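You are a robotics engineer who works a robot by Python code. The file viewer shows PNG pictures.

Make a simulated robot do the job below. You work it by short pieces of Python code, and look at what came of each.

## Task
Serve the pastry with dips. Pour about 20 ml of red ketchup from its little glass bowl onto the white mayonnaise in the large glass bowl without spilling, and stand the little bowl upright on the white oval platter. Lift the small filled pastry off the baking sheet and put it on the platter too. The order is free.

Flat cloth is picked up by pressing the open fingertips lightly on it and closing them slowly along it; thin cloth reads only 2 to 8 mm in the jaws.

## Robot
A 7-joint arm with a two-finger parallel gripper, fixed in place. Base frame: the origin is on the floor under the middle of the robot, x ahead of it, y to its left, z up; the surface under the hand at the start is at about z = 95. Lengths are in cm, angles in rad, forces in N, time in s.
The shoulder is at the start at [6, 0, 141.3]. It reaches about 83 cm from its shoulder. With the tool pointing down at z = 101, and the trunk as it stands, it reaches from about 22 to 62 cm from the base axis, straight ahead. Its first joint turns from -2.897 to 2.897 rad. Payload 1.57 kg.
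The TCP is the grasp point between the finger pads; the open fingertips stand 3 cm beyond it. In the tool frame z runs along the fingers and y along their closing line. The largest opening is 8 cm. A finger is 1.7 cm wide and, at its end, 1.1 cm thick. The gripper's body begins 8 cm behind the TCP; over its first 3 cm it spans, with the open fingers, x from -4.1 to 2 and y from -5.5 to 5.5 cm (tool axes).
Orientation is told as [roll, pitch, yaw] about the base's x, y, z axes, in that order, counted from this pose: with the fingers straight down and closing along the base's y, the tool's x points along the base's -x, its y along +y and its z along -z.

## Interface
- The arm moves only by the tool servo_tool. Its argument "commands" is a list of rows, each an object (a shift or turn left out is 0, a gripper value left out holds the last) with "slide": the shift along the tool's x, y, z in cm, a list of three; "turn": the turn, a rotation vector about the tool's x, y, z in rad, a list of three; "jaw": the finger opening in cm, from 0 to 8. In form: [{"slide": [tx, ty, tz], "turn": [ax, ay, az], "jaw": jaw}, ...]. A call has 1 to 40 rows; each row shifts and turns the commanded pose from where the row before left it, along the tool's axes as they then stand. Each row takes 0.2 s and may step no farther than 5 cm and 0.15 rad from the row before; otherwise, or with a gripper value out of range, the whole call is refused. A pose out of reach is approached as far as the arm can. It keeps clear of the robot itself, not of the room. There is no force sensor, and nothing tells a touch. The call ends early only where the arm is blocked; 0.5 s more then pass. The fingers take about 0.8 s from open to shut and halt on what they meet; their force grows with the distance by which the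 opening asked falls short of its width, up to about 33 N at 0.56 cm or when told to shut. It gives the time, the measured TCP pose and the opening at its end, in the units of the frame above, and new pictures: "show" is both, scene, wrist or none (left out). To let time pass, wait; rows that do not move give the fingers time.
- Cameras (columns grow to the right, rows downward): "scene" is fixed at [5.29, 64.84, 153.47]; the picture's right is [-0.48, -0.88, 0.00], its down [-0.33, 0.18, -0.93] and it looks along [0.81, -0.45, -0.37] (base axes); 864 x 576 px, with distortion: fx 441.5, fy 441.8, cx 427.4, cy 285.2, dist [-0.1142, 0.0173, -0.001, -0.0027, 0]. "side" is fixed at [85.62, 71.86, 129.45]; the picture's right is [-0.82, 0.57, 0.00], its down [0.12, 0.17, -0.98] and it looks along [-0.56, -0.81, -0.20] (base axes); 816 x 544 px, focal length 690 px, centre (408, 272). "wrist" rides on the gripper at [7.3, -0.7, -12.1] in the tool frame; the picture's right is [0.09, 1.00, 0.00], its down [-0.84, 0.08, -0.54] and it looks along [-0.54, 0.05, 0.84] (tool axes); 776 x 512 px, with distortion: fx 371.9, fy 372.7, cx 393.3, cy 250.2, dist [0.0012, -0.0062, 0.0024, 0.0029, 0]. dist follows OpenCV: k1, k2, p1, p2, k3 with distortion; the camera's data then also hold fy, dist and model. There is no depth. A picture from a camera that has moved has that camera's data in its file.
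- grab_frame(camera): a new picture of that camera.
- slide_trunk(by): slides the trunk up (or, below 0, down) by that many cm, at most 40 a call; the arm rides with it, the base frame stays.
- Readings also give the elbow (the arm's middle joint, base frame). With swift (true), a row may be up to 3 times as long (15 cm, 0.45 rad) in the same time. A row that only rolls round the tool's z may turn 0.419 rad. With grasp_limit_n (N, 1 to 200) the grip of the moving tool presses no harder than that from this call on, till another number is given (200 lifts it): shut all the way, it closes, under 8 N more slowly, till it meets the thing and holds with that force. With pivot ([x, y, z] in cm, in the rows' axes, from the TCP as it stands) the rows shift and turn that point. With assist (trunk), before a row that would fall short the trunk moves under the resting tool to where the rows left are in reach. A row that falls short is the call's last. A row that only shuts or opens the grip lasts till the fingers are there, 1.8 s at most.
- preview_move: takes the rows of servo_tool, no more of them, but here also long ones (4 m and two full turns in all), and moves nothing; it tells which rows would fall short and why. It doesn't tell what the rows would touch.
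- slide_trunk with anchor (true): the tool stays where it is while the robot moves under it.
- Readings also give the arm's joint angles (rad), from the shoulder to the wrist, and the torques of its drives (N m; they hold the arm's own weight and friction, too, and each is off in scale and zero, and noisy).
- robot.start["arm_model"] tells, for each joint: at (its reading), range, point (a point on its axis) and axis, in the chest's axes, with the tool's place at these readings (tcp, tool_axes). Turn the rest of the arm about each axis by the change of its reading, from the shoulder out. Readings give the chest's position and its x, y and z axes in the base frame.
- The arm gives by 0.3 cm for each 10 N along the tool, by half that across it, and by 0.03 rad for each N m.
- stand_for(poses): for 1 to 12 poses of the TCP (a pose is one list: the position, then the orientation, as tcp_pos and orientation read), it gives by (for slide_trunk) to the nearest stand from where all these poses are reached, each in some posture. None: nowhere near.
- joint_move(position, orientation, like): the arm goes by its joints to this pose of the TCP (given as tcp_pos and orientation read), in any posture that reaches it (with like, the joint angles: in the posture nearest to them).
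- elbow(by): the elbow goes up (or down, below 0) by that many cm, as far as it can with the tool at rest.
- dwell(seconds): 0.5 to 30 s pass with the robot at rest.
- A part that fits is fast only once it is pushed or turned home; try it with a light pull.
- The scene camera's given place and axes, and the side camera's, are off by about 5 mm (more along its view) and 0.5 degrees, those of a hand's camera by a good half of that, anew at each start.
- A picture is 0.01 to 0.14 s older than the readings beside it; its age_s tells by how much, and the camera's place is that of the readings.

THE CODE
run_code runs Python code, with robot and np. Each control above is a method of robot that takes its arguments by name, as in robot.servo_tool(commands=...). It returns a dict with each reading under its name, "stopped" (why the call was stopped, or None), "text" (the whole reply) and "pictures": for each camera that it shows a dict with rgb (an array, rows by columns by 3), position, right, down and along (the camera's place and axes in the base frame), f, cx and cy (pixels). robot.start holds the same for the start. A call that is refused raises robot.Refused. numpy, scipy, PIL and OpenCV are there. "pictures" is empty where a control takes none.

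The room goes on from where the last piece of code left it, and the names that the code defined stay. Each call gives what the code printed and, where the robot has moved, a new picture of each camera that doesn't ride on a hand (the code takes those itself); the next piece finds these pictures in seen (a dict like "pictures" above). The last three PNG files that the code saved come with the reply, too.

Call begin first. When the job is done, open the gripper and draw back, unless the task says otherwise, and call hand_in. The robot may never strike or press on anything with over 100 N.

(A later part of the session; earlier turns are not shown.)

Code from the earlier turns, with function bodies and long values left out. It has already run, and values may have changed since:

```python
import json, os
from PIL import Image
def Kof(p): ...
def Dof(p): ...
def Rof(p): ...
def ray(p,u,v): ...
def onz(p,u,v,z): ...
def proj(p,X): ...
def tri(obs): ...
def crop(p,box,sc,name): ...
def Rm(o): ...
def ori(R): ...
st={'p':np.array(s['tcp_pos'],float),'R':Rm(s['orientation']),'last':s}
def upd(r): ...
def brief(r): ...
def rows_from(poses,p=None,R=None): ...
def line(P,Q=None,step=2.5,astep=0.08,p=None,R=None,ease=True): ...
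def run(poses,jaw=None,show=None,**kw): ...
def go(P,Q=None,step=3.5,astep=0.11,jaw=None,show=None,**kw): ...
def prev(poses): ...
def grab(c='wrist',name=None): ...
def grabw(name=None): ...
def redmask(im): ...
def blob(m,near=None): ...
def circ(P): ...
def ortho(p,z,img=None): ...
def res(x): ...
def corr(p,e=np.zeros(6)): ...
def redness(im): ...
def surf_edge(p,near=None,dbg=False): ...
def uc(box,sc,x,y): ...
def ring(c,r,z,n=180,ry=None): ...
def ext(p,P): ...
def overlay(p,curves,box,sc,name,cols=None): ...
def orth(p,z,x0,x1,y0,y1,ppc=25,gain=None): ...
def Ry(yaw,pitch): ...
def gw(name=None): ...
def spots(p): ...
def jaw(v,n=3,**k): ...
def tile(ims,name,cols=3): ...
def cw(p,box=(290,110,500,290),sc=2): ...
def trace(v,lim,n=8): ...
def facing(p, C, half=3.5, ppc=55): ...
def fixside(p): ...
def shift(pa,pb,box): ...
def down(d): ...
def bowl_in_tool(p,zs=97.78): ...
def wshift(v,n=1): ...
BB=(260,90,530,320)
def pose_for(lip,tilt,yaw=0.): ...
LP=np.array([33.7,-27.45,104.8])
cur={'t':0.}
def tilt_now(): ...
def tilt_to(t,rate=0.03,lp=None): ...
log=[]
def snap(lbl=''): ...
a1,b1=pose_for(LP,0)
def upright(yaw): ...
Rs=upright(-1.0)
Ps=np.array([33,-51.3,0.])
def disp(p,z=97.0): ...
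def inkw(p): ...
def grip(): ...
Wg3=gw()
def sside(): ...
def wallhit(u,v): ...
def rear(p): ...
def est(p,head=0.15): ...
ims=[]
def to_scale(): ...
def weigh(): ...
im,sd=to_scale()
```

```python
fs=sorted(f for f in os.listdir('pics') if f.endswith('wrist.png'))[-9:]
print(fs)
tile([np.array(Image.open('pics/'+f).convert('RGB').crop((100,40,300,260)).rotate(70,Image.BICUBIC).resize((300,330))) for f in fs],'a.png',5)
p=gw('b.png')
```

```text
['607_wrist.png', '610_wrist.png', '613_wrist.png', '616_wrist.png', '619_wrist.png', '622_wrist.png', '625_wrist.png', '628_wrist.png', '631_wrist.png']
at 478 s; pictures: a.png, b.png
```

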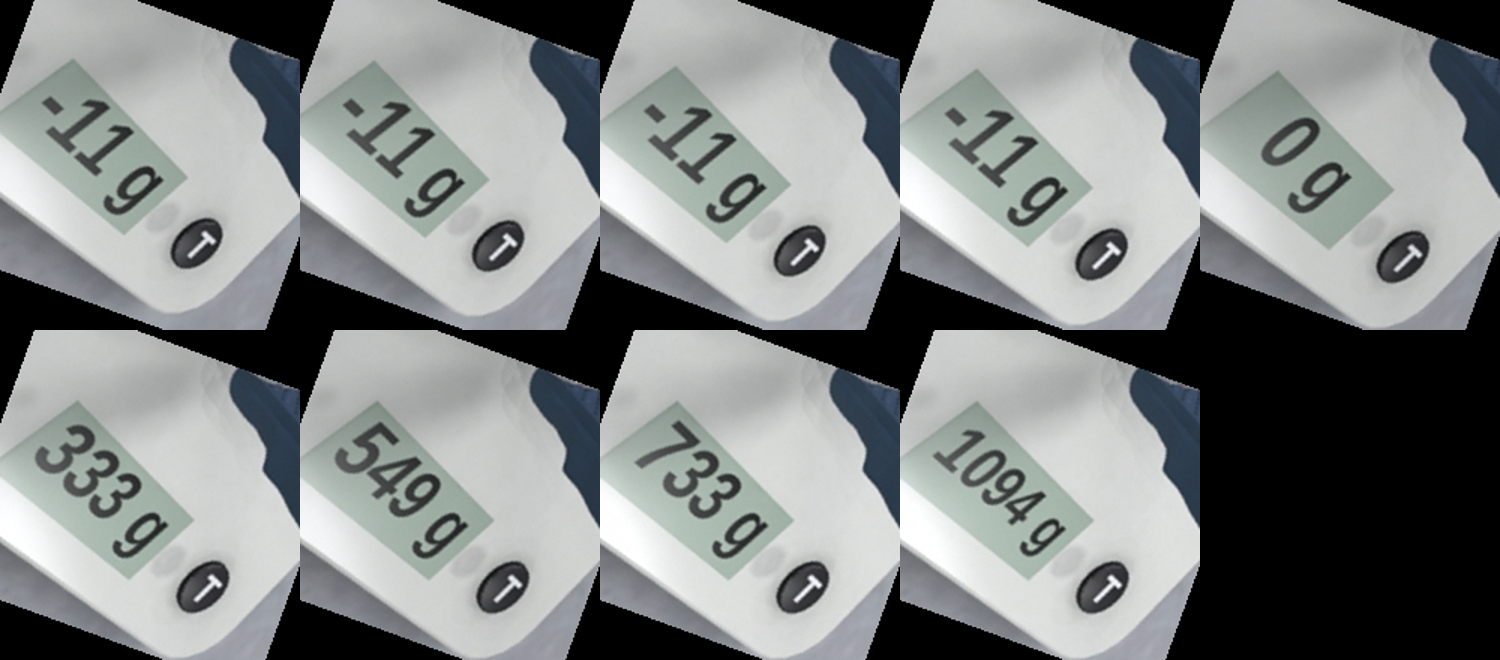

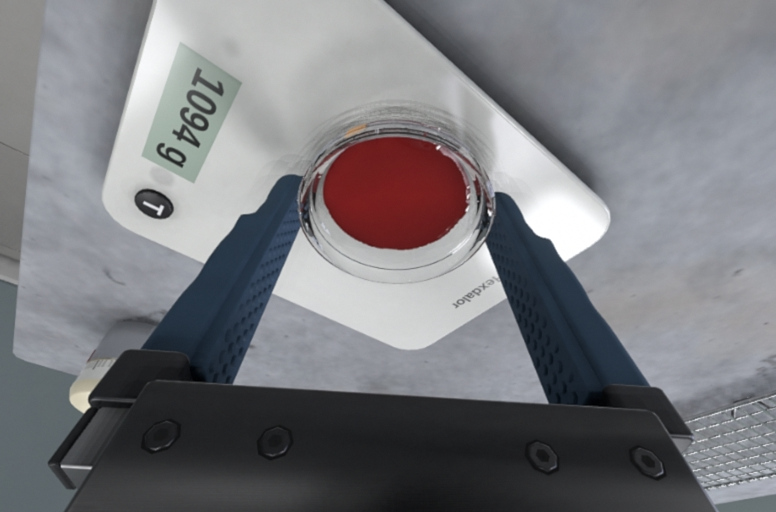

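```python
down(-0.42);upd(robot.dwell(seconds=0.7));ims=[disp(gw(),97.1)]
upd(robot.servo_tool(commands=[{'jaw':8.0},{},{}],grasp_limit_n=200))
for i in range(2):
    upd(robot.dwell(seconds=1.5));p=gw();ims.append(disp(p,97.1))
tile(ims,'b.png',3);Image.fromarray(p['rgb']).save('c.png');print(est(p));Wsc1=p;brief(st['last'])
```

```text
rear [ 2.93  0.01 -1.3 ] slope 14.1 poured~-11.3 | free fit slope 3.3 poured~6.2
t 483.4 p [33.23, -51.29, 101.27] o [-0.004, -0.199, -0.994] open 8.01 q [1.571, 1.592, -2.033, 1.065, 1.726, -1.004, 0.478] elbow [8.79, -29.87, 134.34] chest z 134.77 stopped None
at 483 s; pictures: scene, side, b.png, c.png
```

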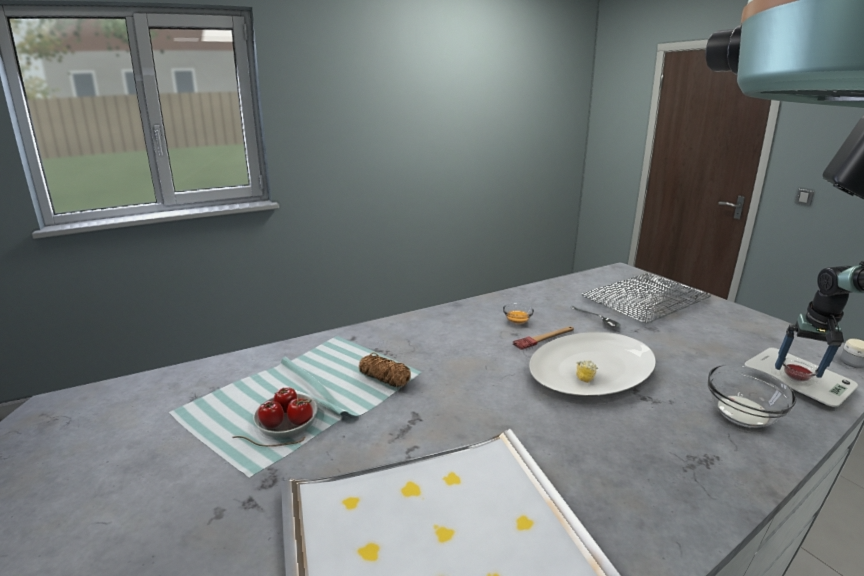

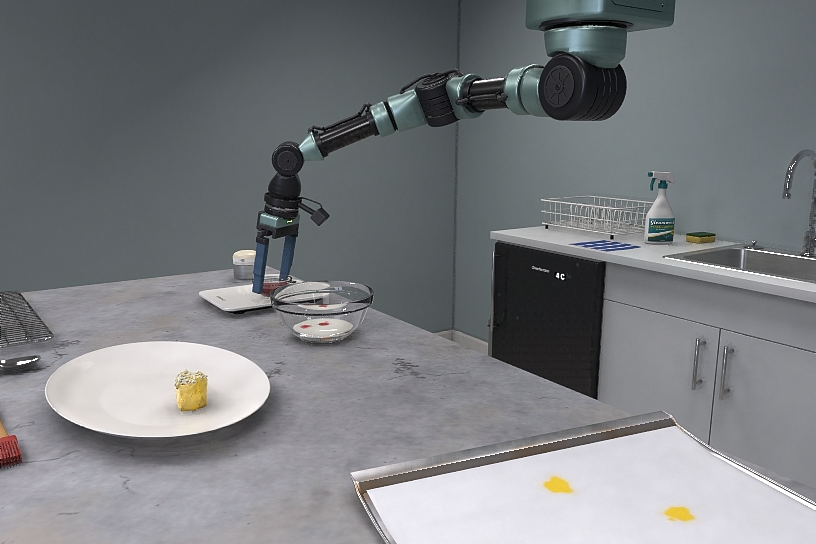

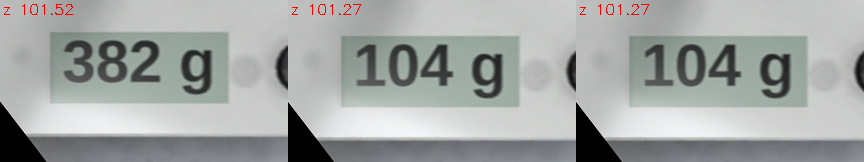

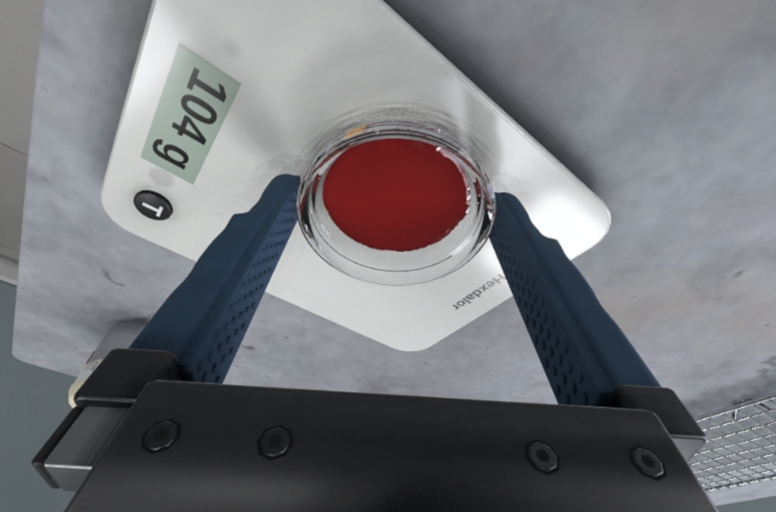

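```python
down(-0.17);grip()
go(st['p']+[0,0,1.5],None,step=0.5);Wg4=gw();print(est(Wg4))
def back_to_pour():
    go(Ps+[0,0,111],Rs,step=1.3)
    go(a1+[0,0,5.5],b1,step=1.8,astep=0.08)
    r=upd(robot.slide_trunk(by=7,anchor=True))
    go(a1,b1,step=1.0);upd(robot.dwell(seconds=0.5));cur['t']=0.
back_to_pour()
def pe(p): return float(est(p).split('poured~')[1].split()[0])
ims=[snap()];sd=[sside()]
tilt_to(0.55,0.04);ims.append(snap());sd.append(sside());print(est(log[-1]))
tilt_to(0.75,0.025);ims.append(snap());sd.append(sside());print(est(log[-1]))
for i in range(6):
    upd(robot.dwell(seconds=1.0));ims.append(snap());sd.append(sside());print(log[-1]['t'],est(log[-1]))
    if pe(log[-1])>24.5: tilt_to(0.3,0.08);print('back');break
tile(ims[-6:],'a.png',3);tile(sd[-6:],'b.png',3);tile([cw(Wg3,BB),cw(Wg4,BB)],'c.png',2)
```

```text
t 485.8 p [33.17, -51.27, 101.57] o [-0.004, -0.199, -0.994] open 7.51 q [1.573, 1.595, -2.032, 1.068, 1.726, -1.007, 0.48] elbow [8.47, -30.18, 134.26] chest z 134.77 stopped None
t 487.6 p [33.16, -51.2, 102.98] o [-0.004, -0.199, -0.994] open 7.51 q [1.58, 1.6, -2.021, 1.08, 1.719, -1.016, 0.487] elbow [8.5, -29.99, 135.26] chest z 135.95 stopped None
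rear [ 2.87  0.01 -1.45] slope 15.5 poured~-8.3 | free fit slope 2.9 poured~11.4
t 490.1 p [33.19, -51.23, 110.98] o [0.004, -0.196, -0.997] open 7.51 q [1.623, 1.763, -1.951, 1.15, 1.826, -1.136, 0.469] elbow [7.38, -29.93, 139.59] chest z 135.21 stopped None
t 494.8 p [37.06, -27.62, 111.63] o [0.002, -0.195, 0.012] open 7.51 q [1.737, 1.862, -1.824, 1.96, 1.726, -1.042, 0.157] elbow [3.96, -29.07, 142.75] chest z 135.19 stopped None
t 498.7 p [37.29, -27.46, 105.65] o [-0.005, -0.189, 0.004] open 7.51 q [1.628, 1.641, -2.08, 1.843, 1.44, -0.88, 0.246] elbow [6.75, -30.2, 142.4] chest z 142.04 stopped None
rear [ 2.32  0.03 -2.34] slope 24.3 poured~8.3 | free fit slope 18.7 poured~15.8
rear [ 1.74 -0.04 -2.87] slope 30.8 poured~19.0 | free fit slope 33.7 poured~14.6
505.5 rear [ 1.6  -0.05 -2.98] slope 32.3 poured~21.2 | free fit slope 31.4 poured~20.9
506.7 rear [ 1.58 -0.05 -2.99] slope 32.3 poured~21.2 | free fit slope 32.0 poured~20.5
507.7 rear [ 1.58 -0.05 -2.99] slope 32.3 poured~21.2 | free fit slope 31.3 poured~21.3
508.7 rear [ 1.57 -0.05 -3.  ] slope 32.3 poured~21.3 | free fit slope 32.1 poured~20.4
509.7 rear [ 1.58 -0.05 -2.99] slope 32.3 poured~21.2 | free fit slope 31.8 poured~20.7
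510.7 rear [ 1.58 -0.05 -2.99] slope 32.3 poured~21.2 | free fit slope 31.8 poured~20.7
at 511 s; pictures: scene, side, a.png, b.png, c.png
```

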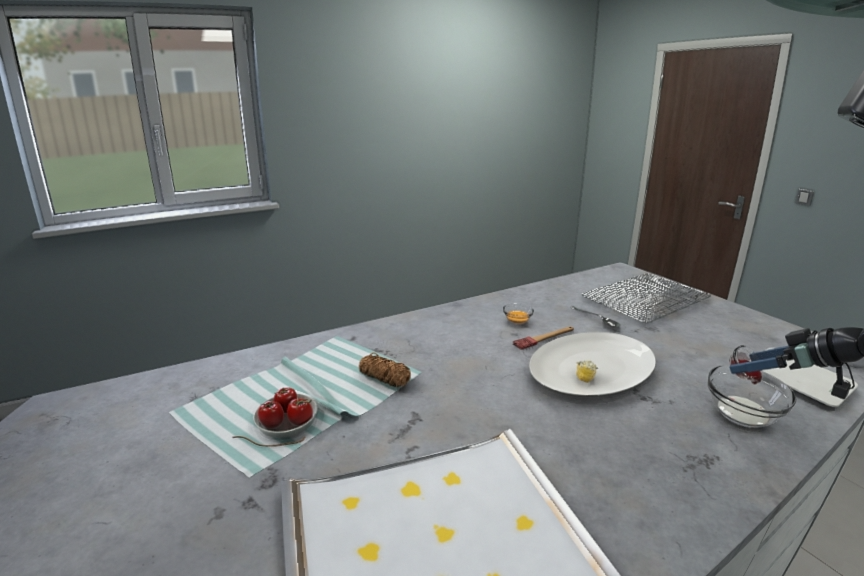

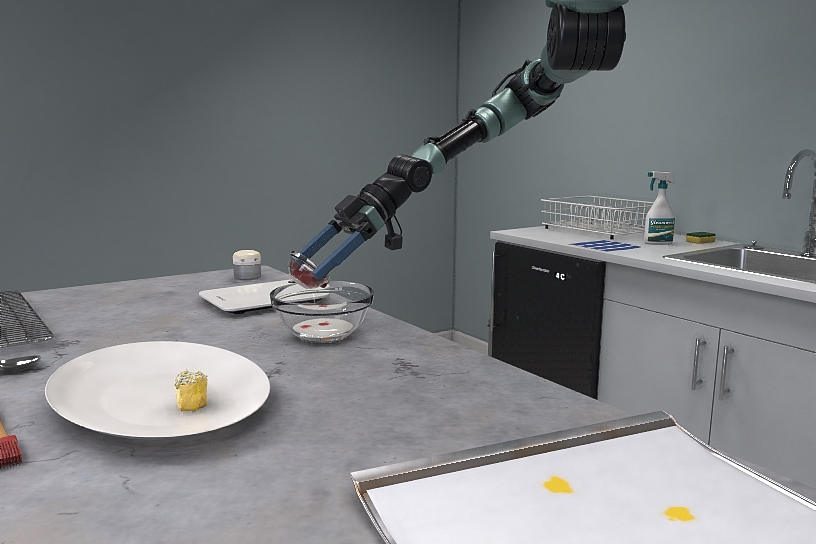

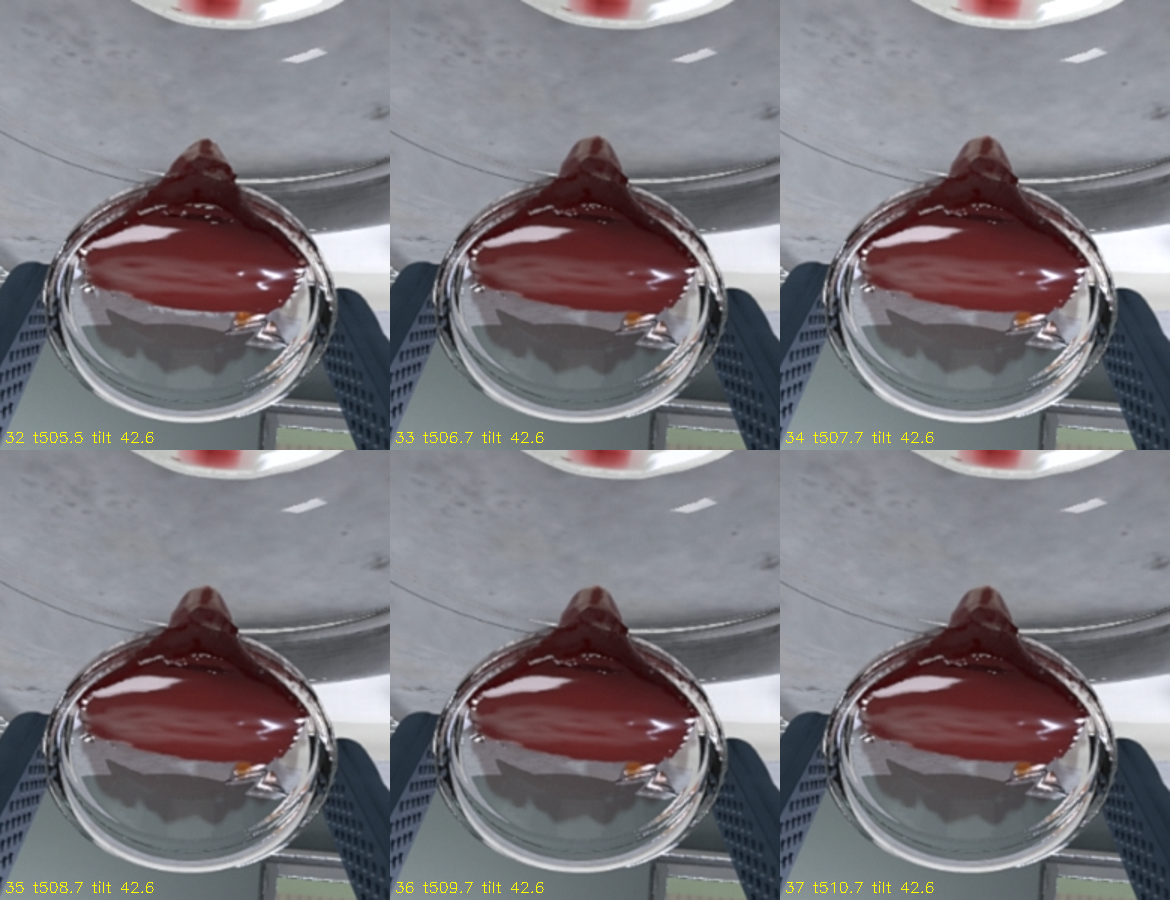

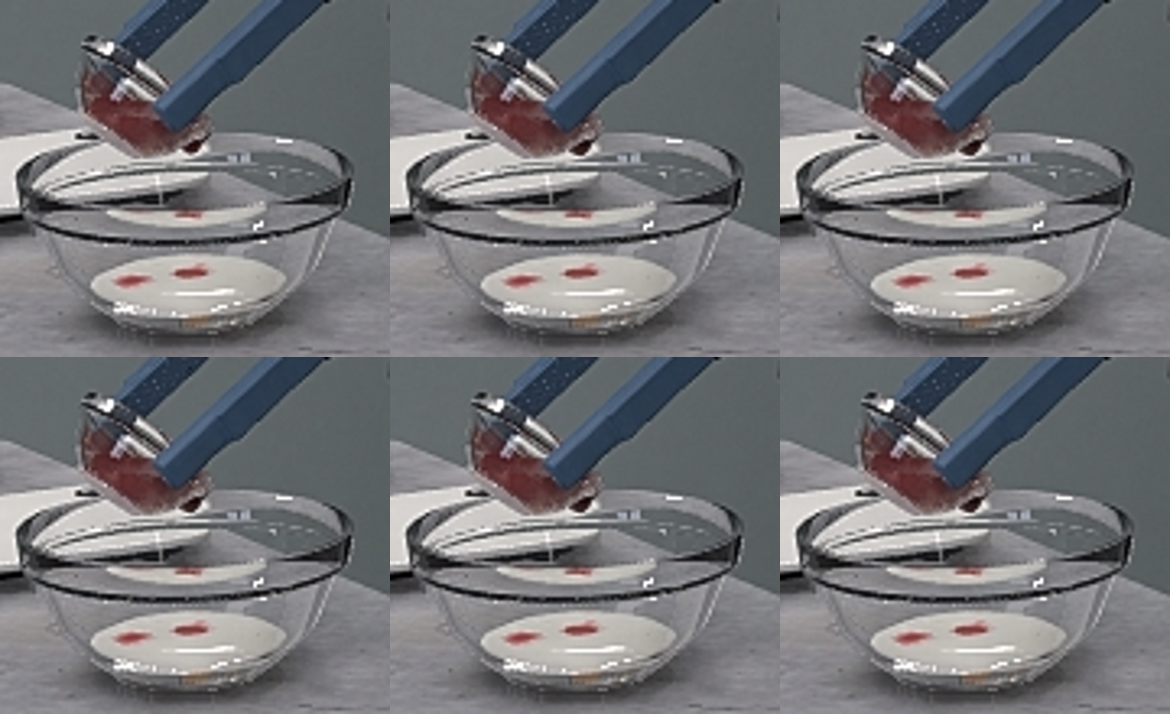

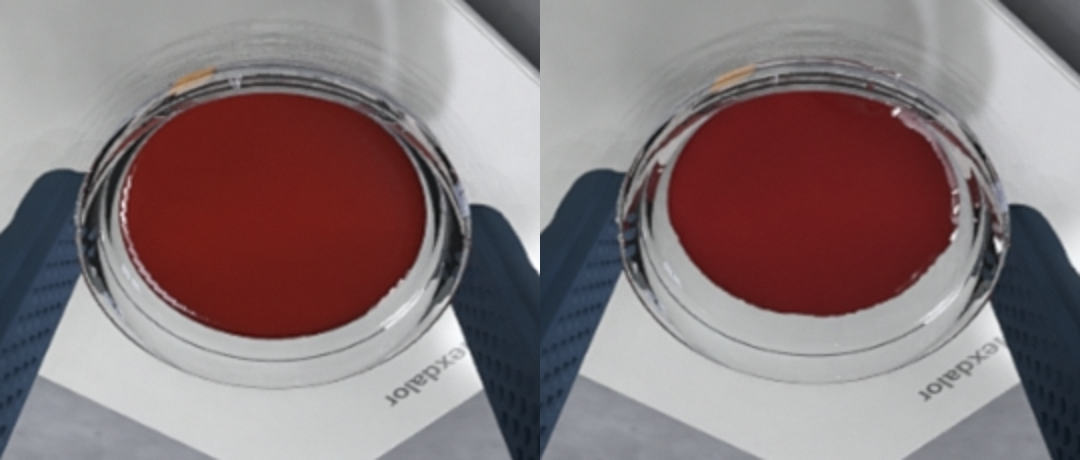

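```python
ims=[];sd=[]
tilt_to(0.88,0.02);ims.append(snap());sd.append(sside());print(est(log[-1]))
for i in range(8):
    upd(robot.dwell(seconds=0.8));ims.append(snap());sd.append(sside());print(log[-1]['t'],est(log[-1]))
    if pe(log[-1])>31: tilt_to(0.3,0.08);print('back');break
tile(ims,'a.png',3);tile(sd,'b.png',3);brief(st['last'])
```

```text
rear [ 1.34  0.02 -3.07] slope 33.7 poured~23.5 | free fit slope 47.5 poured~8.7
513.4 rear [ 0.97 -0.02 -3.15] slope 36.4 poured~26.9 | free fit slope 50.7 poured~12.6
514.3 rear [ 0.46  0.03 -3.15] slope 39.5 poured~30.6 | free fit slope 16.8 poured~42.0
515.1 rear [ 0.42  0.03 -3.15] slope 39.6 poured~30.7 | free fit slope 17.7 poured~41.7
515.9 rear [ 0.53  0.04 -3.15] slope 39.2 poured~30.2 | free fit slope 21.6 poured~40.5
516.7 rear [ 0.43  0.03 -3.15] slope 39.6 poured~30.7 | free fit slope 17.9 poured~41.7
517.5 rear [ 0.45  0.03 -3.15] slope 39.6 poured~30.7 | free fit slope 19.6 poured~41.2
518.3 rear [ 0.5   0.03 -3.15] slope 39.5 poured~30.6 | free fit slope 21.4 poured~40.6
519.1 rear [ 0.39  0.02 -3.15] slope 39.8 poured~31.0 | free fit slope 14.3 poured~42.5
t 519.1 p [35.19, -27.59, 108.18] o [-0.019, -1.063, 0.016] open 7.48 q [2.218, 1.407, -2.258, 2.018, 0.944, 0.009, 0.115] elbow [-9.82, -25.0, 134.99] chest z 142.01 stopped None
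at 519 s; pictures: scene, side, a.png, b.png
```

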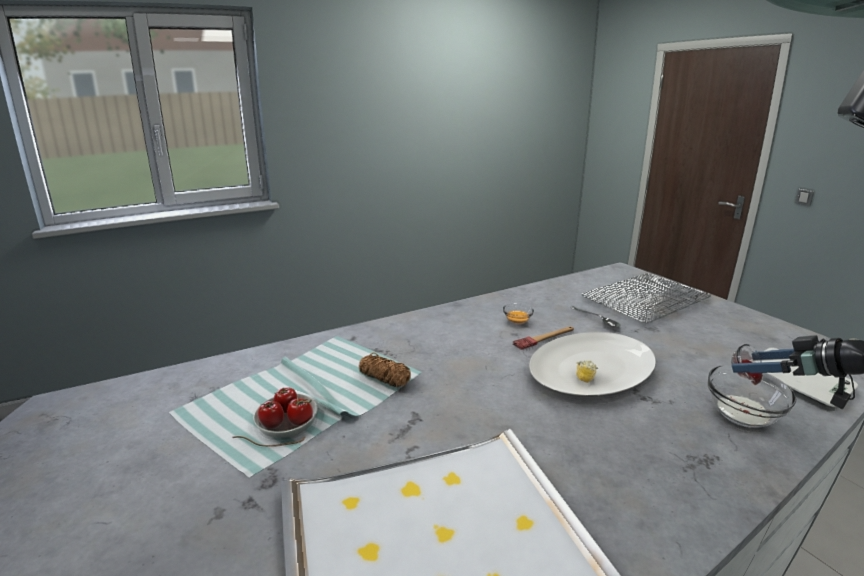

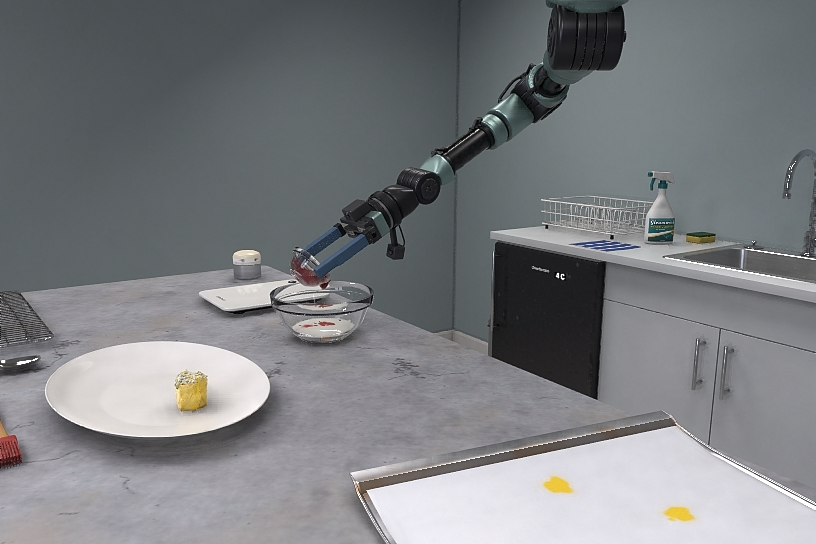

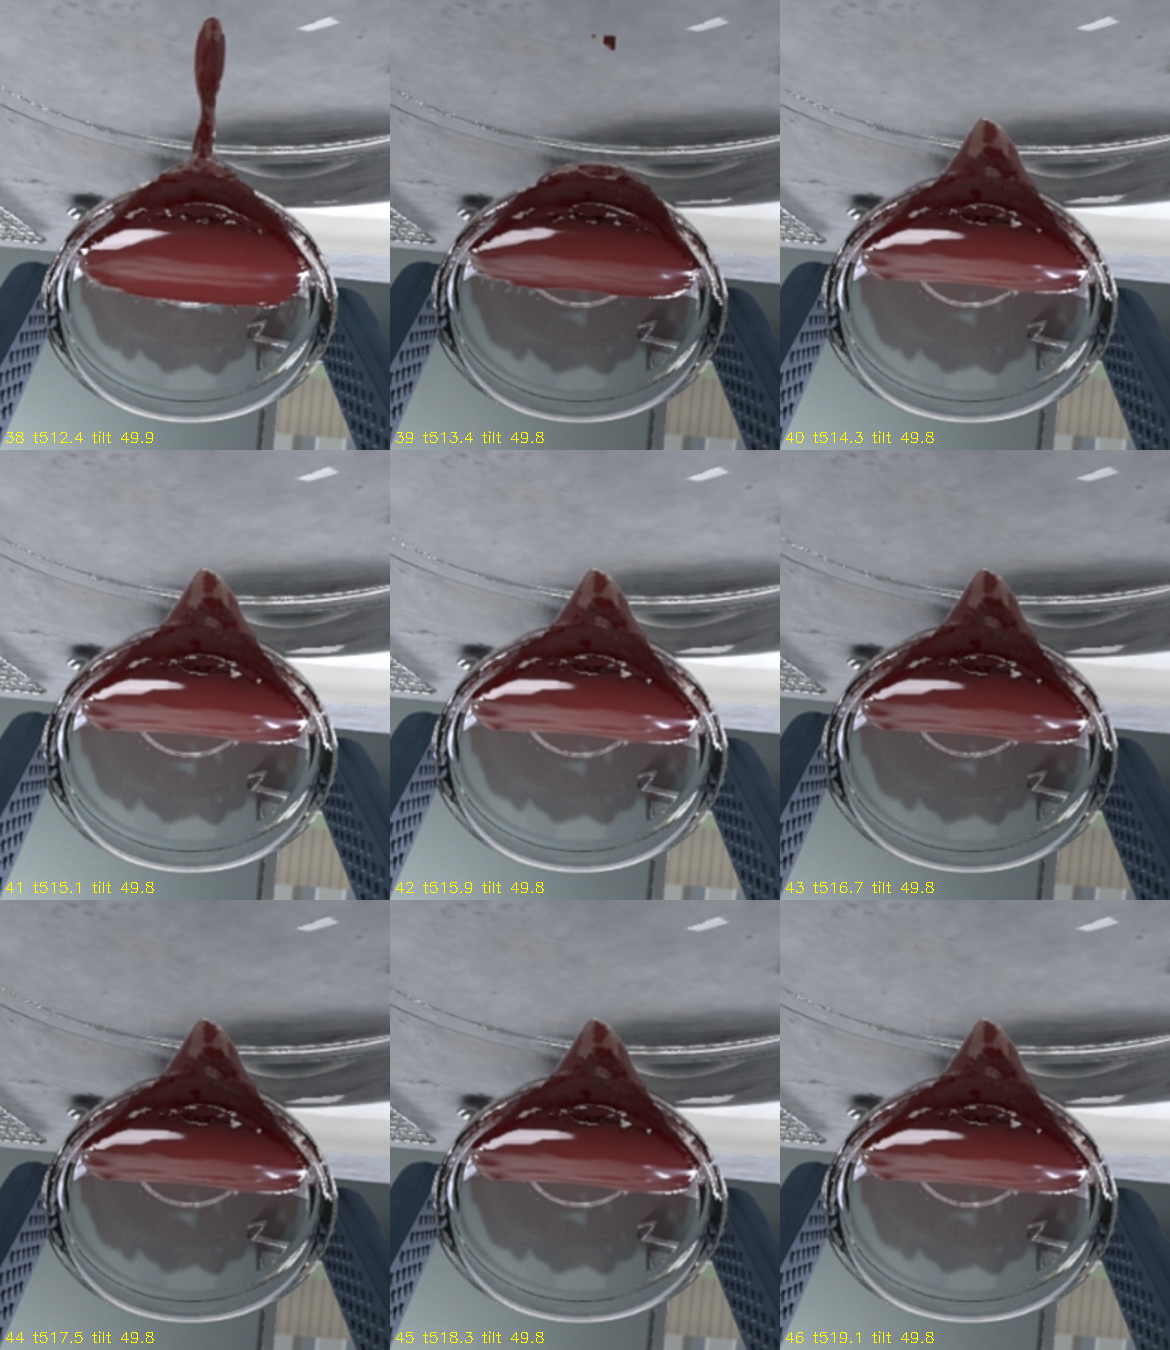

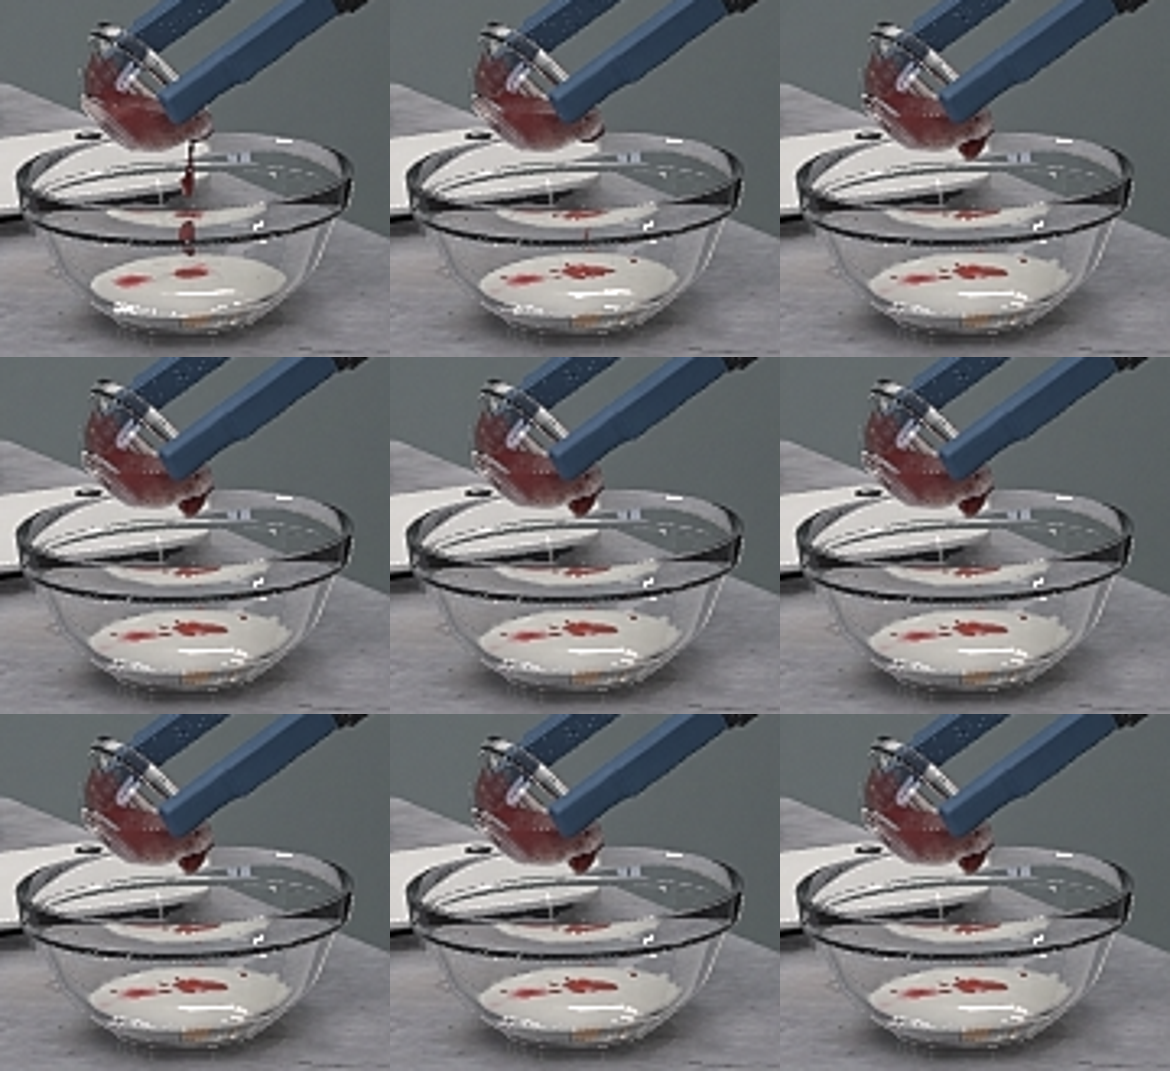

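```python
ims=[];sd=[]
for t in (0.7,0.5,0.25,0.0):
    tilt_to(t,0.05);ims.append(snap());sd.append(sside())
upd(robot.dwell(seconds=4));ims.append(snap());sd.append(sside());print(est(log[-1]))
im,s2=to_scale();ims.append(im);sd.append(sside())
tile(ims,'a.png',3);tile(sd,'b.png',3);crop(grab('side'),(280,230,350,285),12,'c.png')
```

```text
rear [ 2.68 -0.02 -1.81] slope 19.0 poured~-1.5 | free fit slope 5.1 poured~18.6
t 530.9 p [35.69, -27.62, 111.41] o [0.001, -0.197, 0.003] open 7.49 q [1.719, 1.792, -1.983, 1.967, 1.587, -0.918, 0.206] elbow [4.42, -29.27, 146.79] chest z 141.28 stopped None
rear [ 2.68 -0.02 -1.81] slope 19.0 poured~-1.5 | free fit slope 5.1 poured~18.6
at 535 s; pictures: scene, side, a.png, b.png, c.png
```

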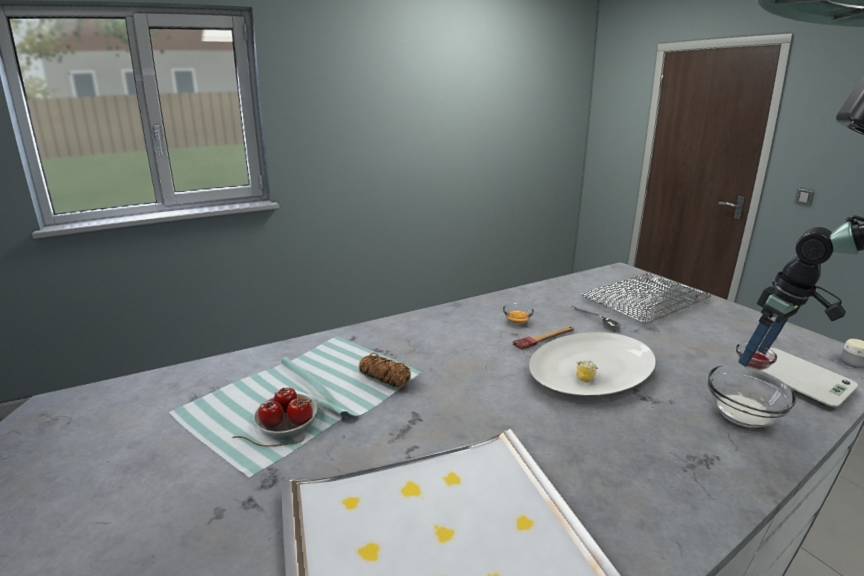

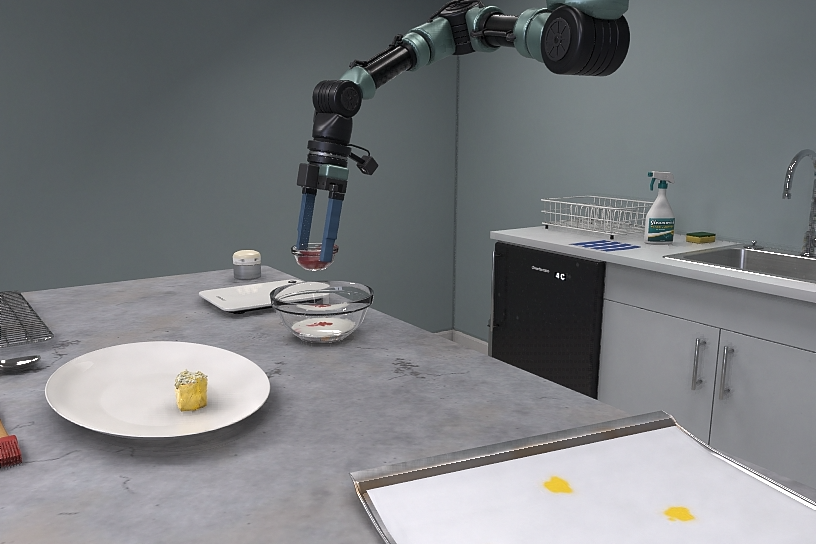

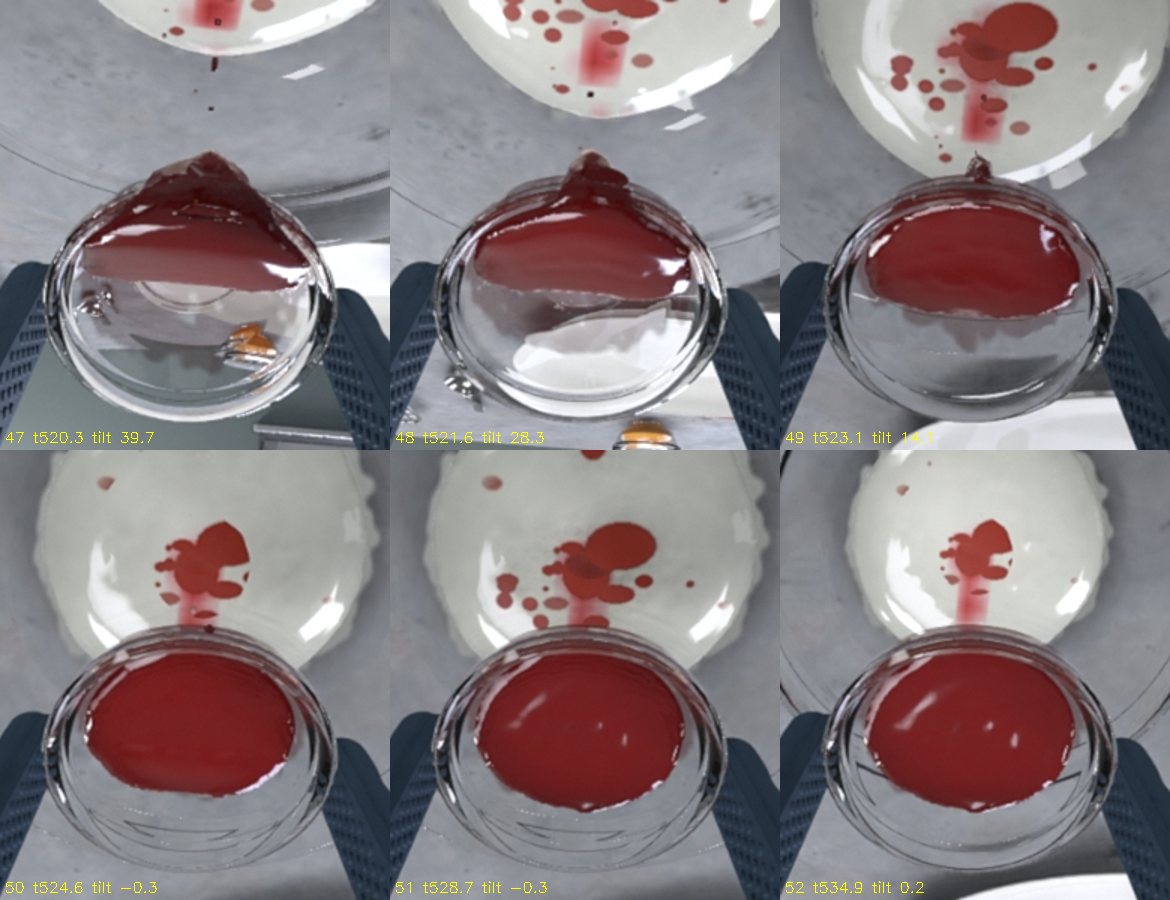

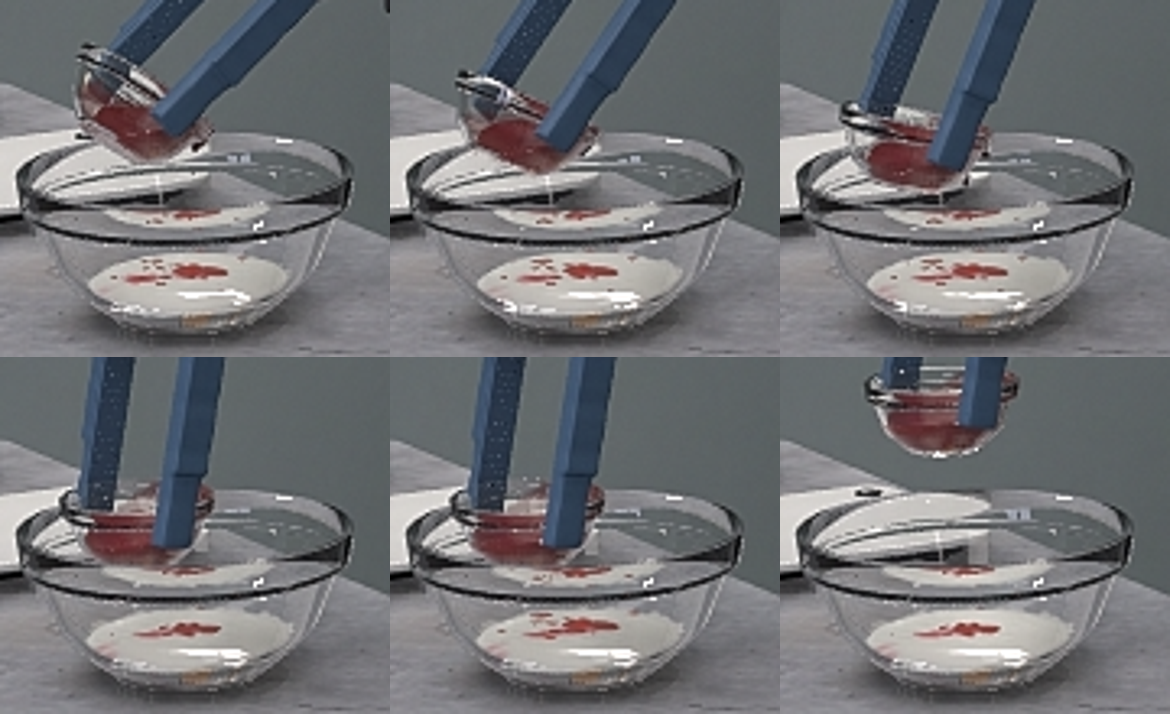

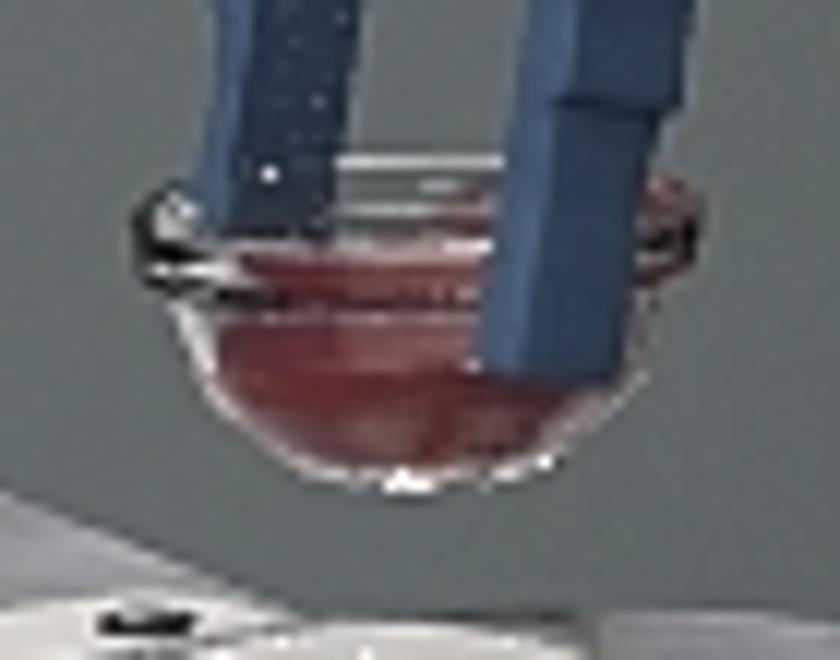

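```python
def weigh2():
    upd(robot.slide_trunk(by=135.3-st['last']['chest position'][2],anchor=True))
    go(Ps+[0,0,111],Rs,step=1.8,astep=0.08)
    go(Ps+[0,0,102.2],Rs,step=1.3);upd(robot.dwell(seconds=0.7))
    ims=[disp(gw(),97.1)]
    for i in range(7):
        if st['p'][2]<101.68: break
        down(0.15);upd(robot.dwell(seconds=0.7));ims.append(disp(gw(),97.1))
    tile(ims,'a.png',4);brief(st['last'])
weigh2()
```

```text
t 540.9 p [33.14, -51.32, 110.96] o [-0.001, -0.191, -0.992] open 7.49 q [1.616, 1.749, -1.948, 1.138, 1.81, -1.143, 0.466] elbow [7.16, -29.66, 139.75] chest z 135.52 stopped None
t 543.4 p [32.95, -51.18, 102.22] o [-0.001, -0.193, -0.992] open 7.49 q [1.573, 1.574, -2.032, 1.056, 1.717, -1.005, 0.469] elbow [8.68, -30.08, 134.96] chest z 136.4 stopped None
t 549.4 p [32.93, -51.23, 101.66] o [-0.002, -0.193, -0.992] open 7.49 q [1.567, 1.56, -2.032, 1.038, 1.712, -0.998, 0.463] elbow [8.92, -29.86, 134.66] chest z 136.4 stopped None
at 549 s; pictures: scene, side, a.png
```

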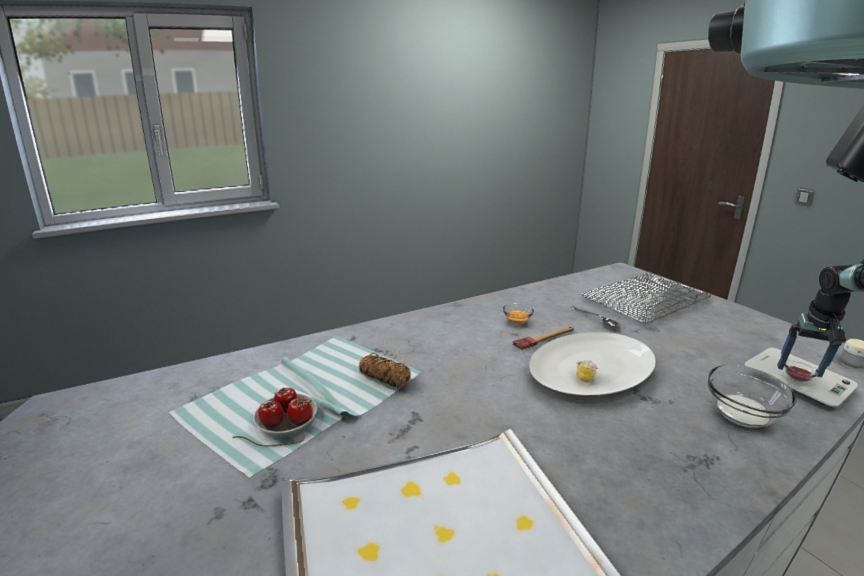

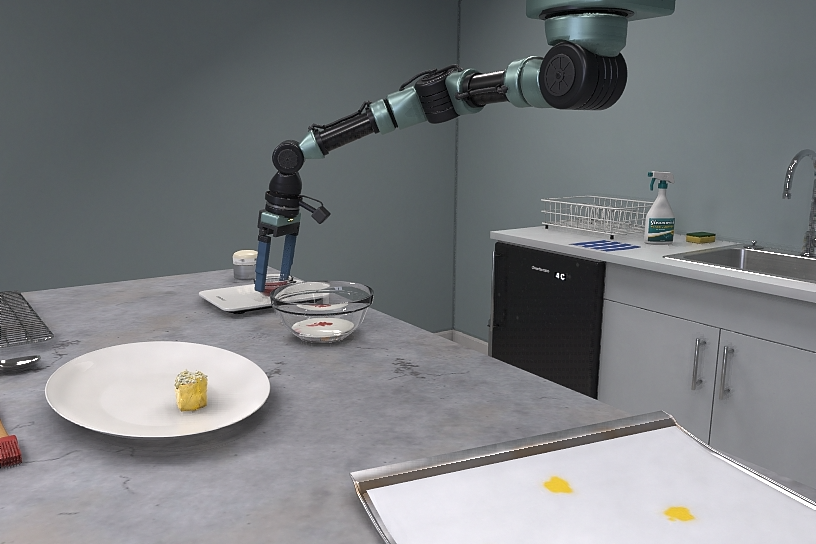

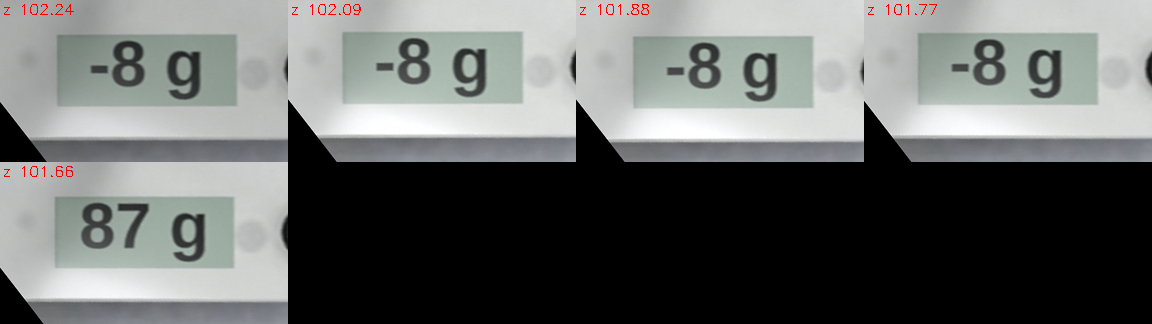

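```python
def release_read():
    upd(robot.servo_tool(commands=[{'jaw':8.0},{},{}],grasp_limit_n=200));ims=[]
    for i in range(2):
        upd(robot.dwell(seconds=1.5));p=gw();ims.append(disp(p,97.1))
    tile(ims,'b.png',2);Image.fromarray(p['rgb']).save('c.png');print(est(p));brief(st['last']);return p
Wsc2=release_read()
```

```text
rear [ 2.68 -0.02 -1.8 ] slope 18.9 poured~-1.7 | free fit slope 4.6 poured~18.8
t 553.1 p [32.93, -51.23, 101.66] o [-0.002, -0.193, -0.992] open 8.0 q [1.567, 1.559, -2.032, 1.038, 1.712, -0.998, 0.463] elbow [8.92, -29.86, 134.66] chest z 136.4 stopped None
at 553 s; pictures: scene, side, b.png, c.png
```

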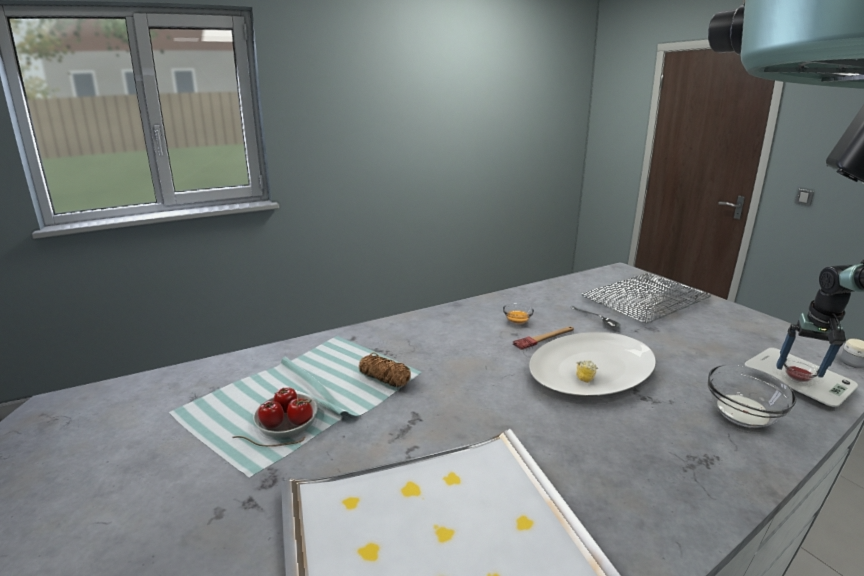

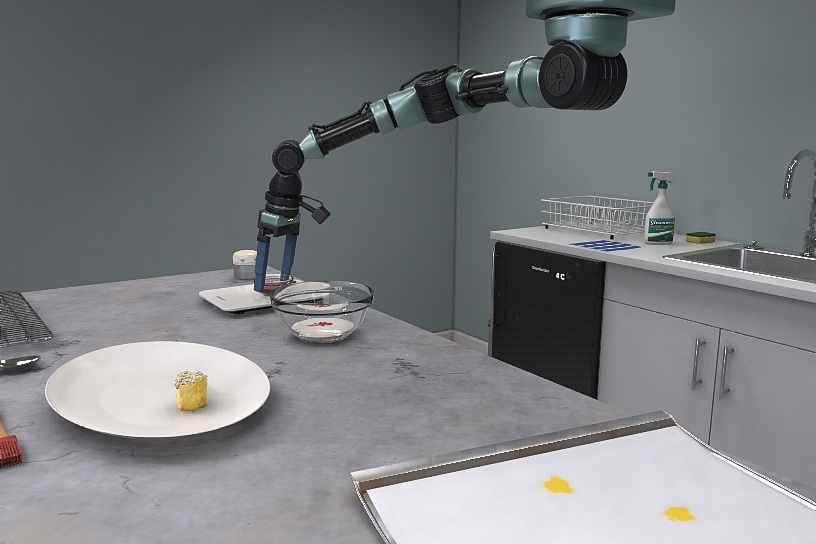

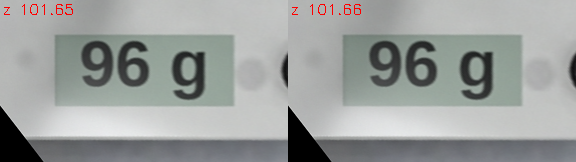

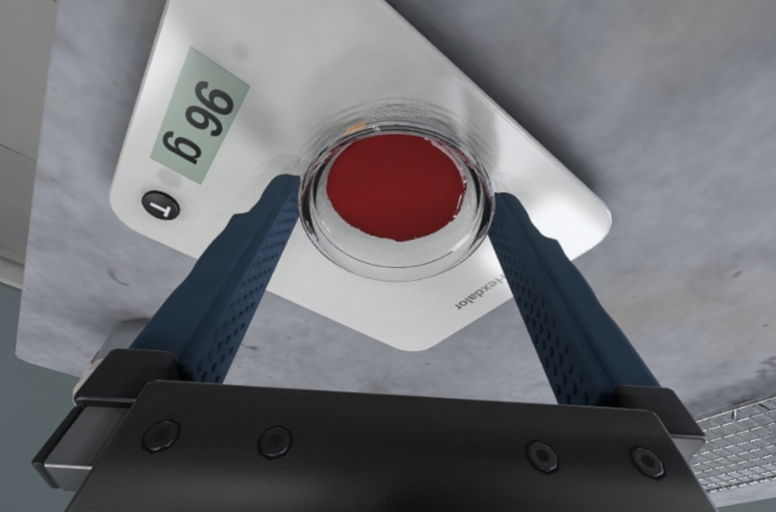

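```python
down(0.08);grip()
go(st['p']+[0,0,1.5],None,step=0.5);Wg5=gw();print(est(Wg5))
back_to_pour()
prev([pose_for(LP,t) for t in (0.3,0.6,0.8,0.9,0.96,1.0)])
ims=[];sd=[]
tilt_to(0.68,0.04);print(est(gw()))
tilt_to(0.88,0.025);ims.append(snap());sd.append(sside());print(est(log[-1]))
upd(robot.dwell(seconds=1.0));ims.append(snap());sd.append(sside());print(est(log[-1]))
tilt_to(0.96,0.02);ims.append(snap());sd.append(sside());print(est(log[-1]))
for i in range(3):
    upd(robot.dwell(seconds=0.8));ims.append(snap());sd.append(sside());print(log[-1]['t'],est(log[-1]))
    if pe(log[-1])>35.5: tilt_to(0.4,0.08);print('back');break
tile(ims,'a.png',3);tile(sd,'b.png',3);brief(st['last'])
```

```text
t 555.5 p [32.93, -51.19, 101.49] o [-0.002, -0.193, -0.992] open 7.51 q [1.566, 1.557, -2.032, 1.037, 1.71, -0.998, 0.463] elbow [8.83, -30.19, 134.46] chest z 136.4 stopped None
t 557.2 p [33.03, -51.2, 102.92] o [-0.001, -0.193, -0.992] open 7.51 q [1.576, 1.583, -2.014, 1.058, 1.716, -1.021, 0.468] elbow [8.8, -30.03, 135.4] chest z 136.4 stopped None
rear [ 2.71 -0.02 -1.74] slope 18.5 poured~-2.6 | free fit slope 5.1 poured~16.6
t 559.7 p [32.93, -51.43, 111.11] o [-0.002, -0.193, -0.992] open 7.51 q [1.62, 1.714, -1.932, 1.134, 1.77, -1.14, 0.473] elbow [7.43, -29.89, 139.97] chest z 136.82 stopped None
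t 564.3 p [37.52, -27.45, 111.24] o [-0.002, -0.194, 0.001] open 7.51 q [1.709, 1.845, -1.862, 1.951, 1.691, -1.016, 0.188] elbow [5.0, -29.23, 143.6] chest z 136.23 stopped None
t 568.0 p [37.35, -27.32, 106.0] o [-0.002, -0.194, 0.0] open 7.51 q [1.625, 1.613, -2.093, 1.829, 1.414, -0.869, 0.251] elbow [7.13, -29.94, 142.99] chest z 143.35 stopped None
every row is in reach
rear [ 1.88 -0.02 -2.76] slope 29.2 poured~16.5 | free fit slope -19.3 poured~43.5
rear [ 0.86 -0.03 -3.15] slope 36.9 poured~27.5 | free fit slope 50.5 poured~14.3
rear [ 0.54  0.04 -3.15] slope 39.7 poured~30.8 | free fit slope 12.7 poured~43.1
rear [ 0.38  0.02 -3.15] slope 40.9 poured~32.1 | free fit slope 17.4 poured~42.6
577.5 rear [-0.02 -0.02 -3.15] slope 44.8 poured~35.7 | free fit slope 22.0 poured~42.9
back
t 579.6 p [36.67, -27.39, 107.05] o [-0.01, -0.595, 0.008] open 7.52 q [1.953, 1.501, -2.11, 2.016, 1.07, -0.543, 0.276] elbow [-2.85, -28.43, 139.82] chest z 143.33 stopped None
at 580 s; pictures: scene, side, a.png, b.png
```

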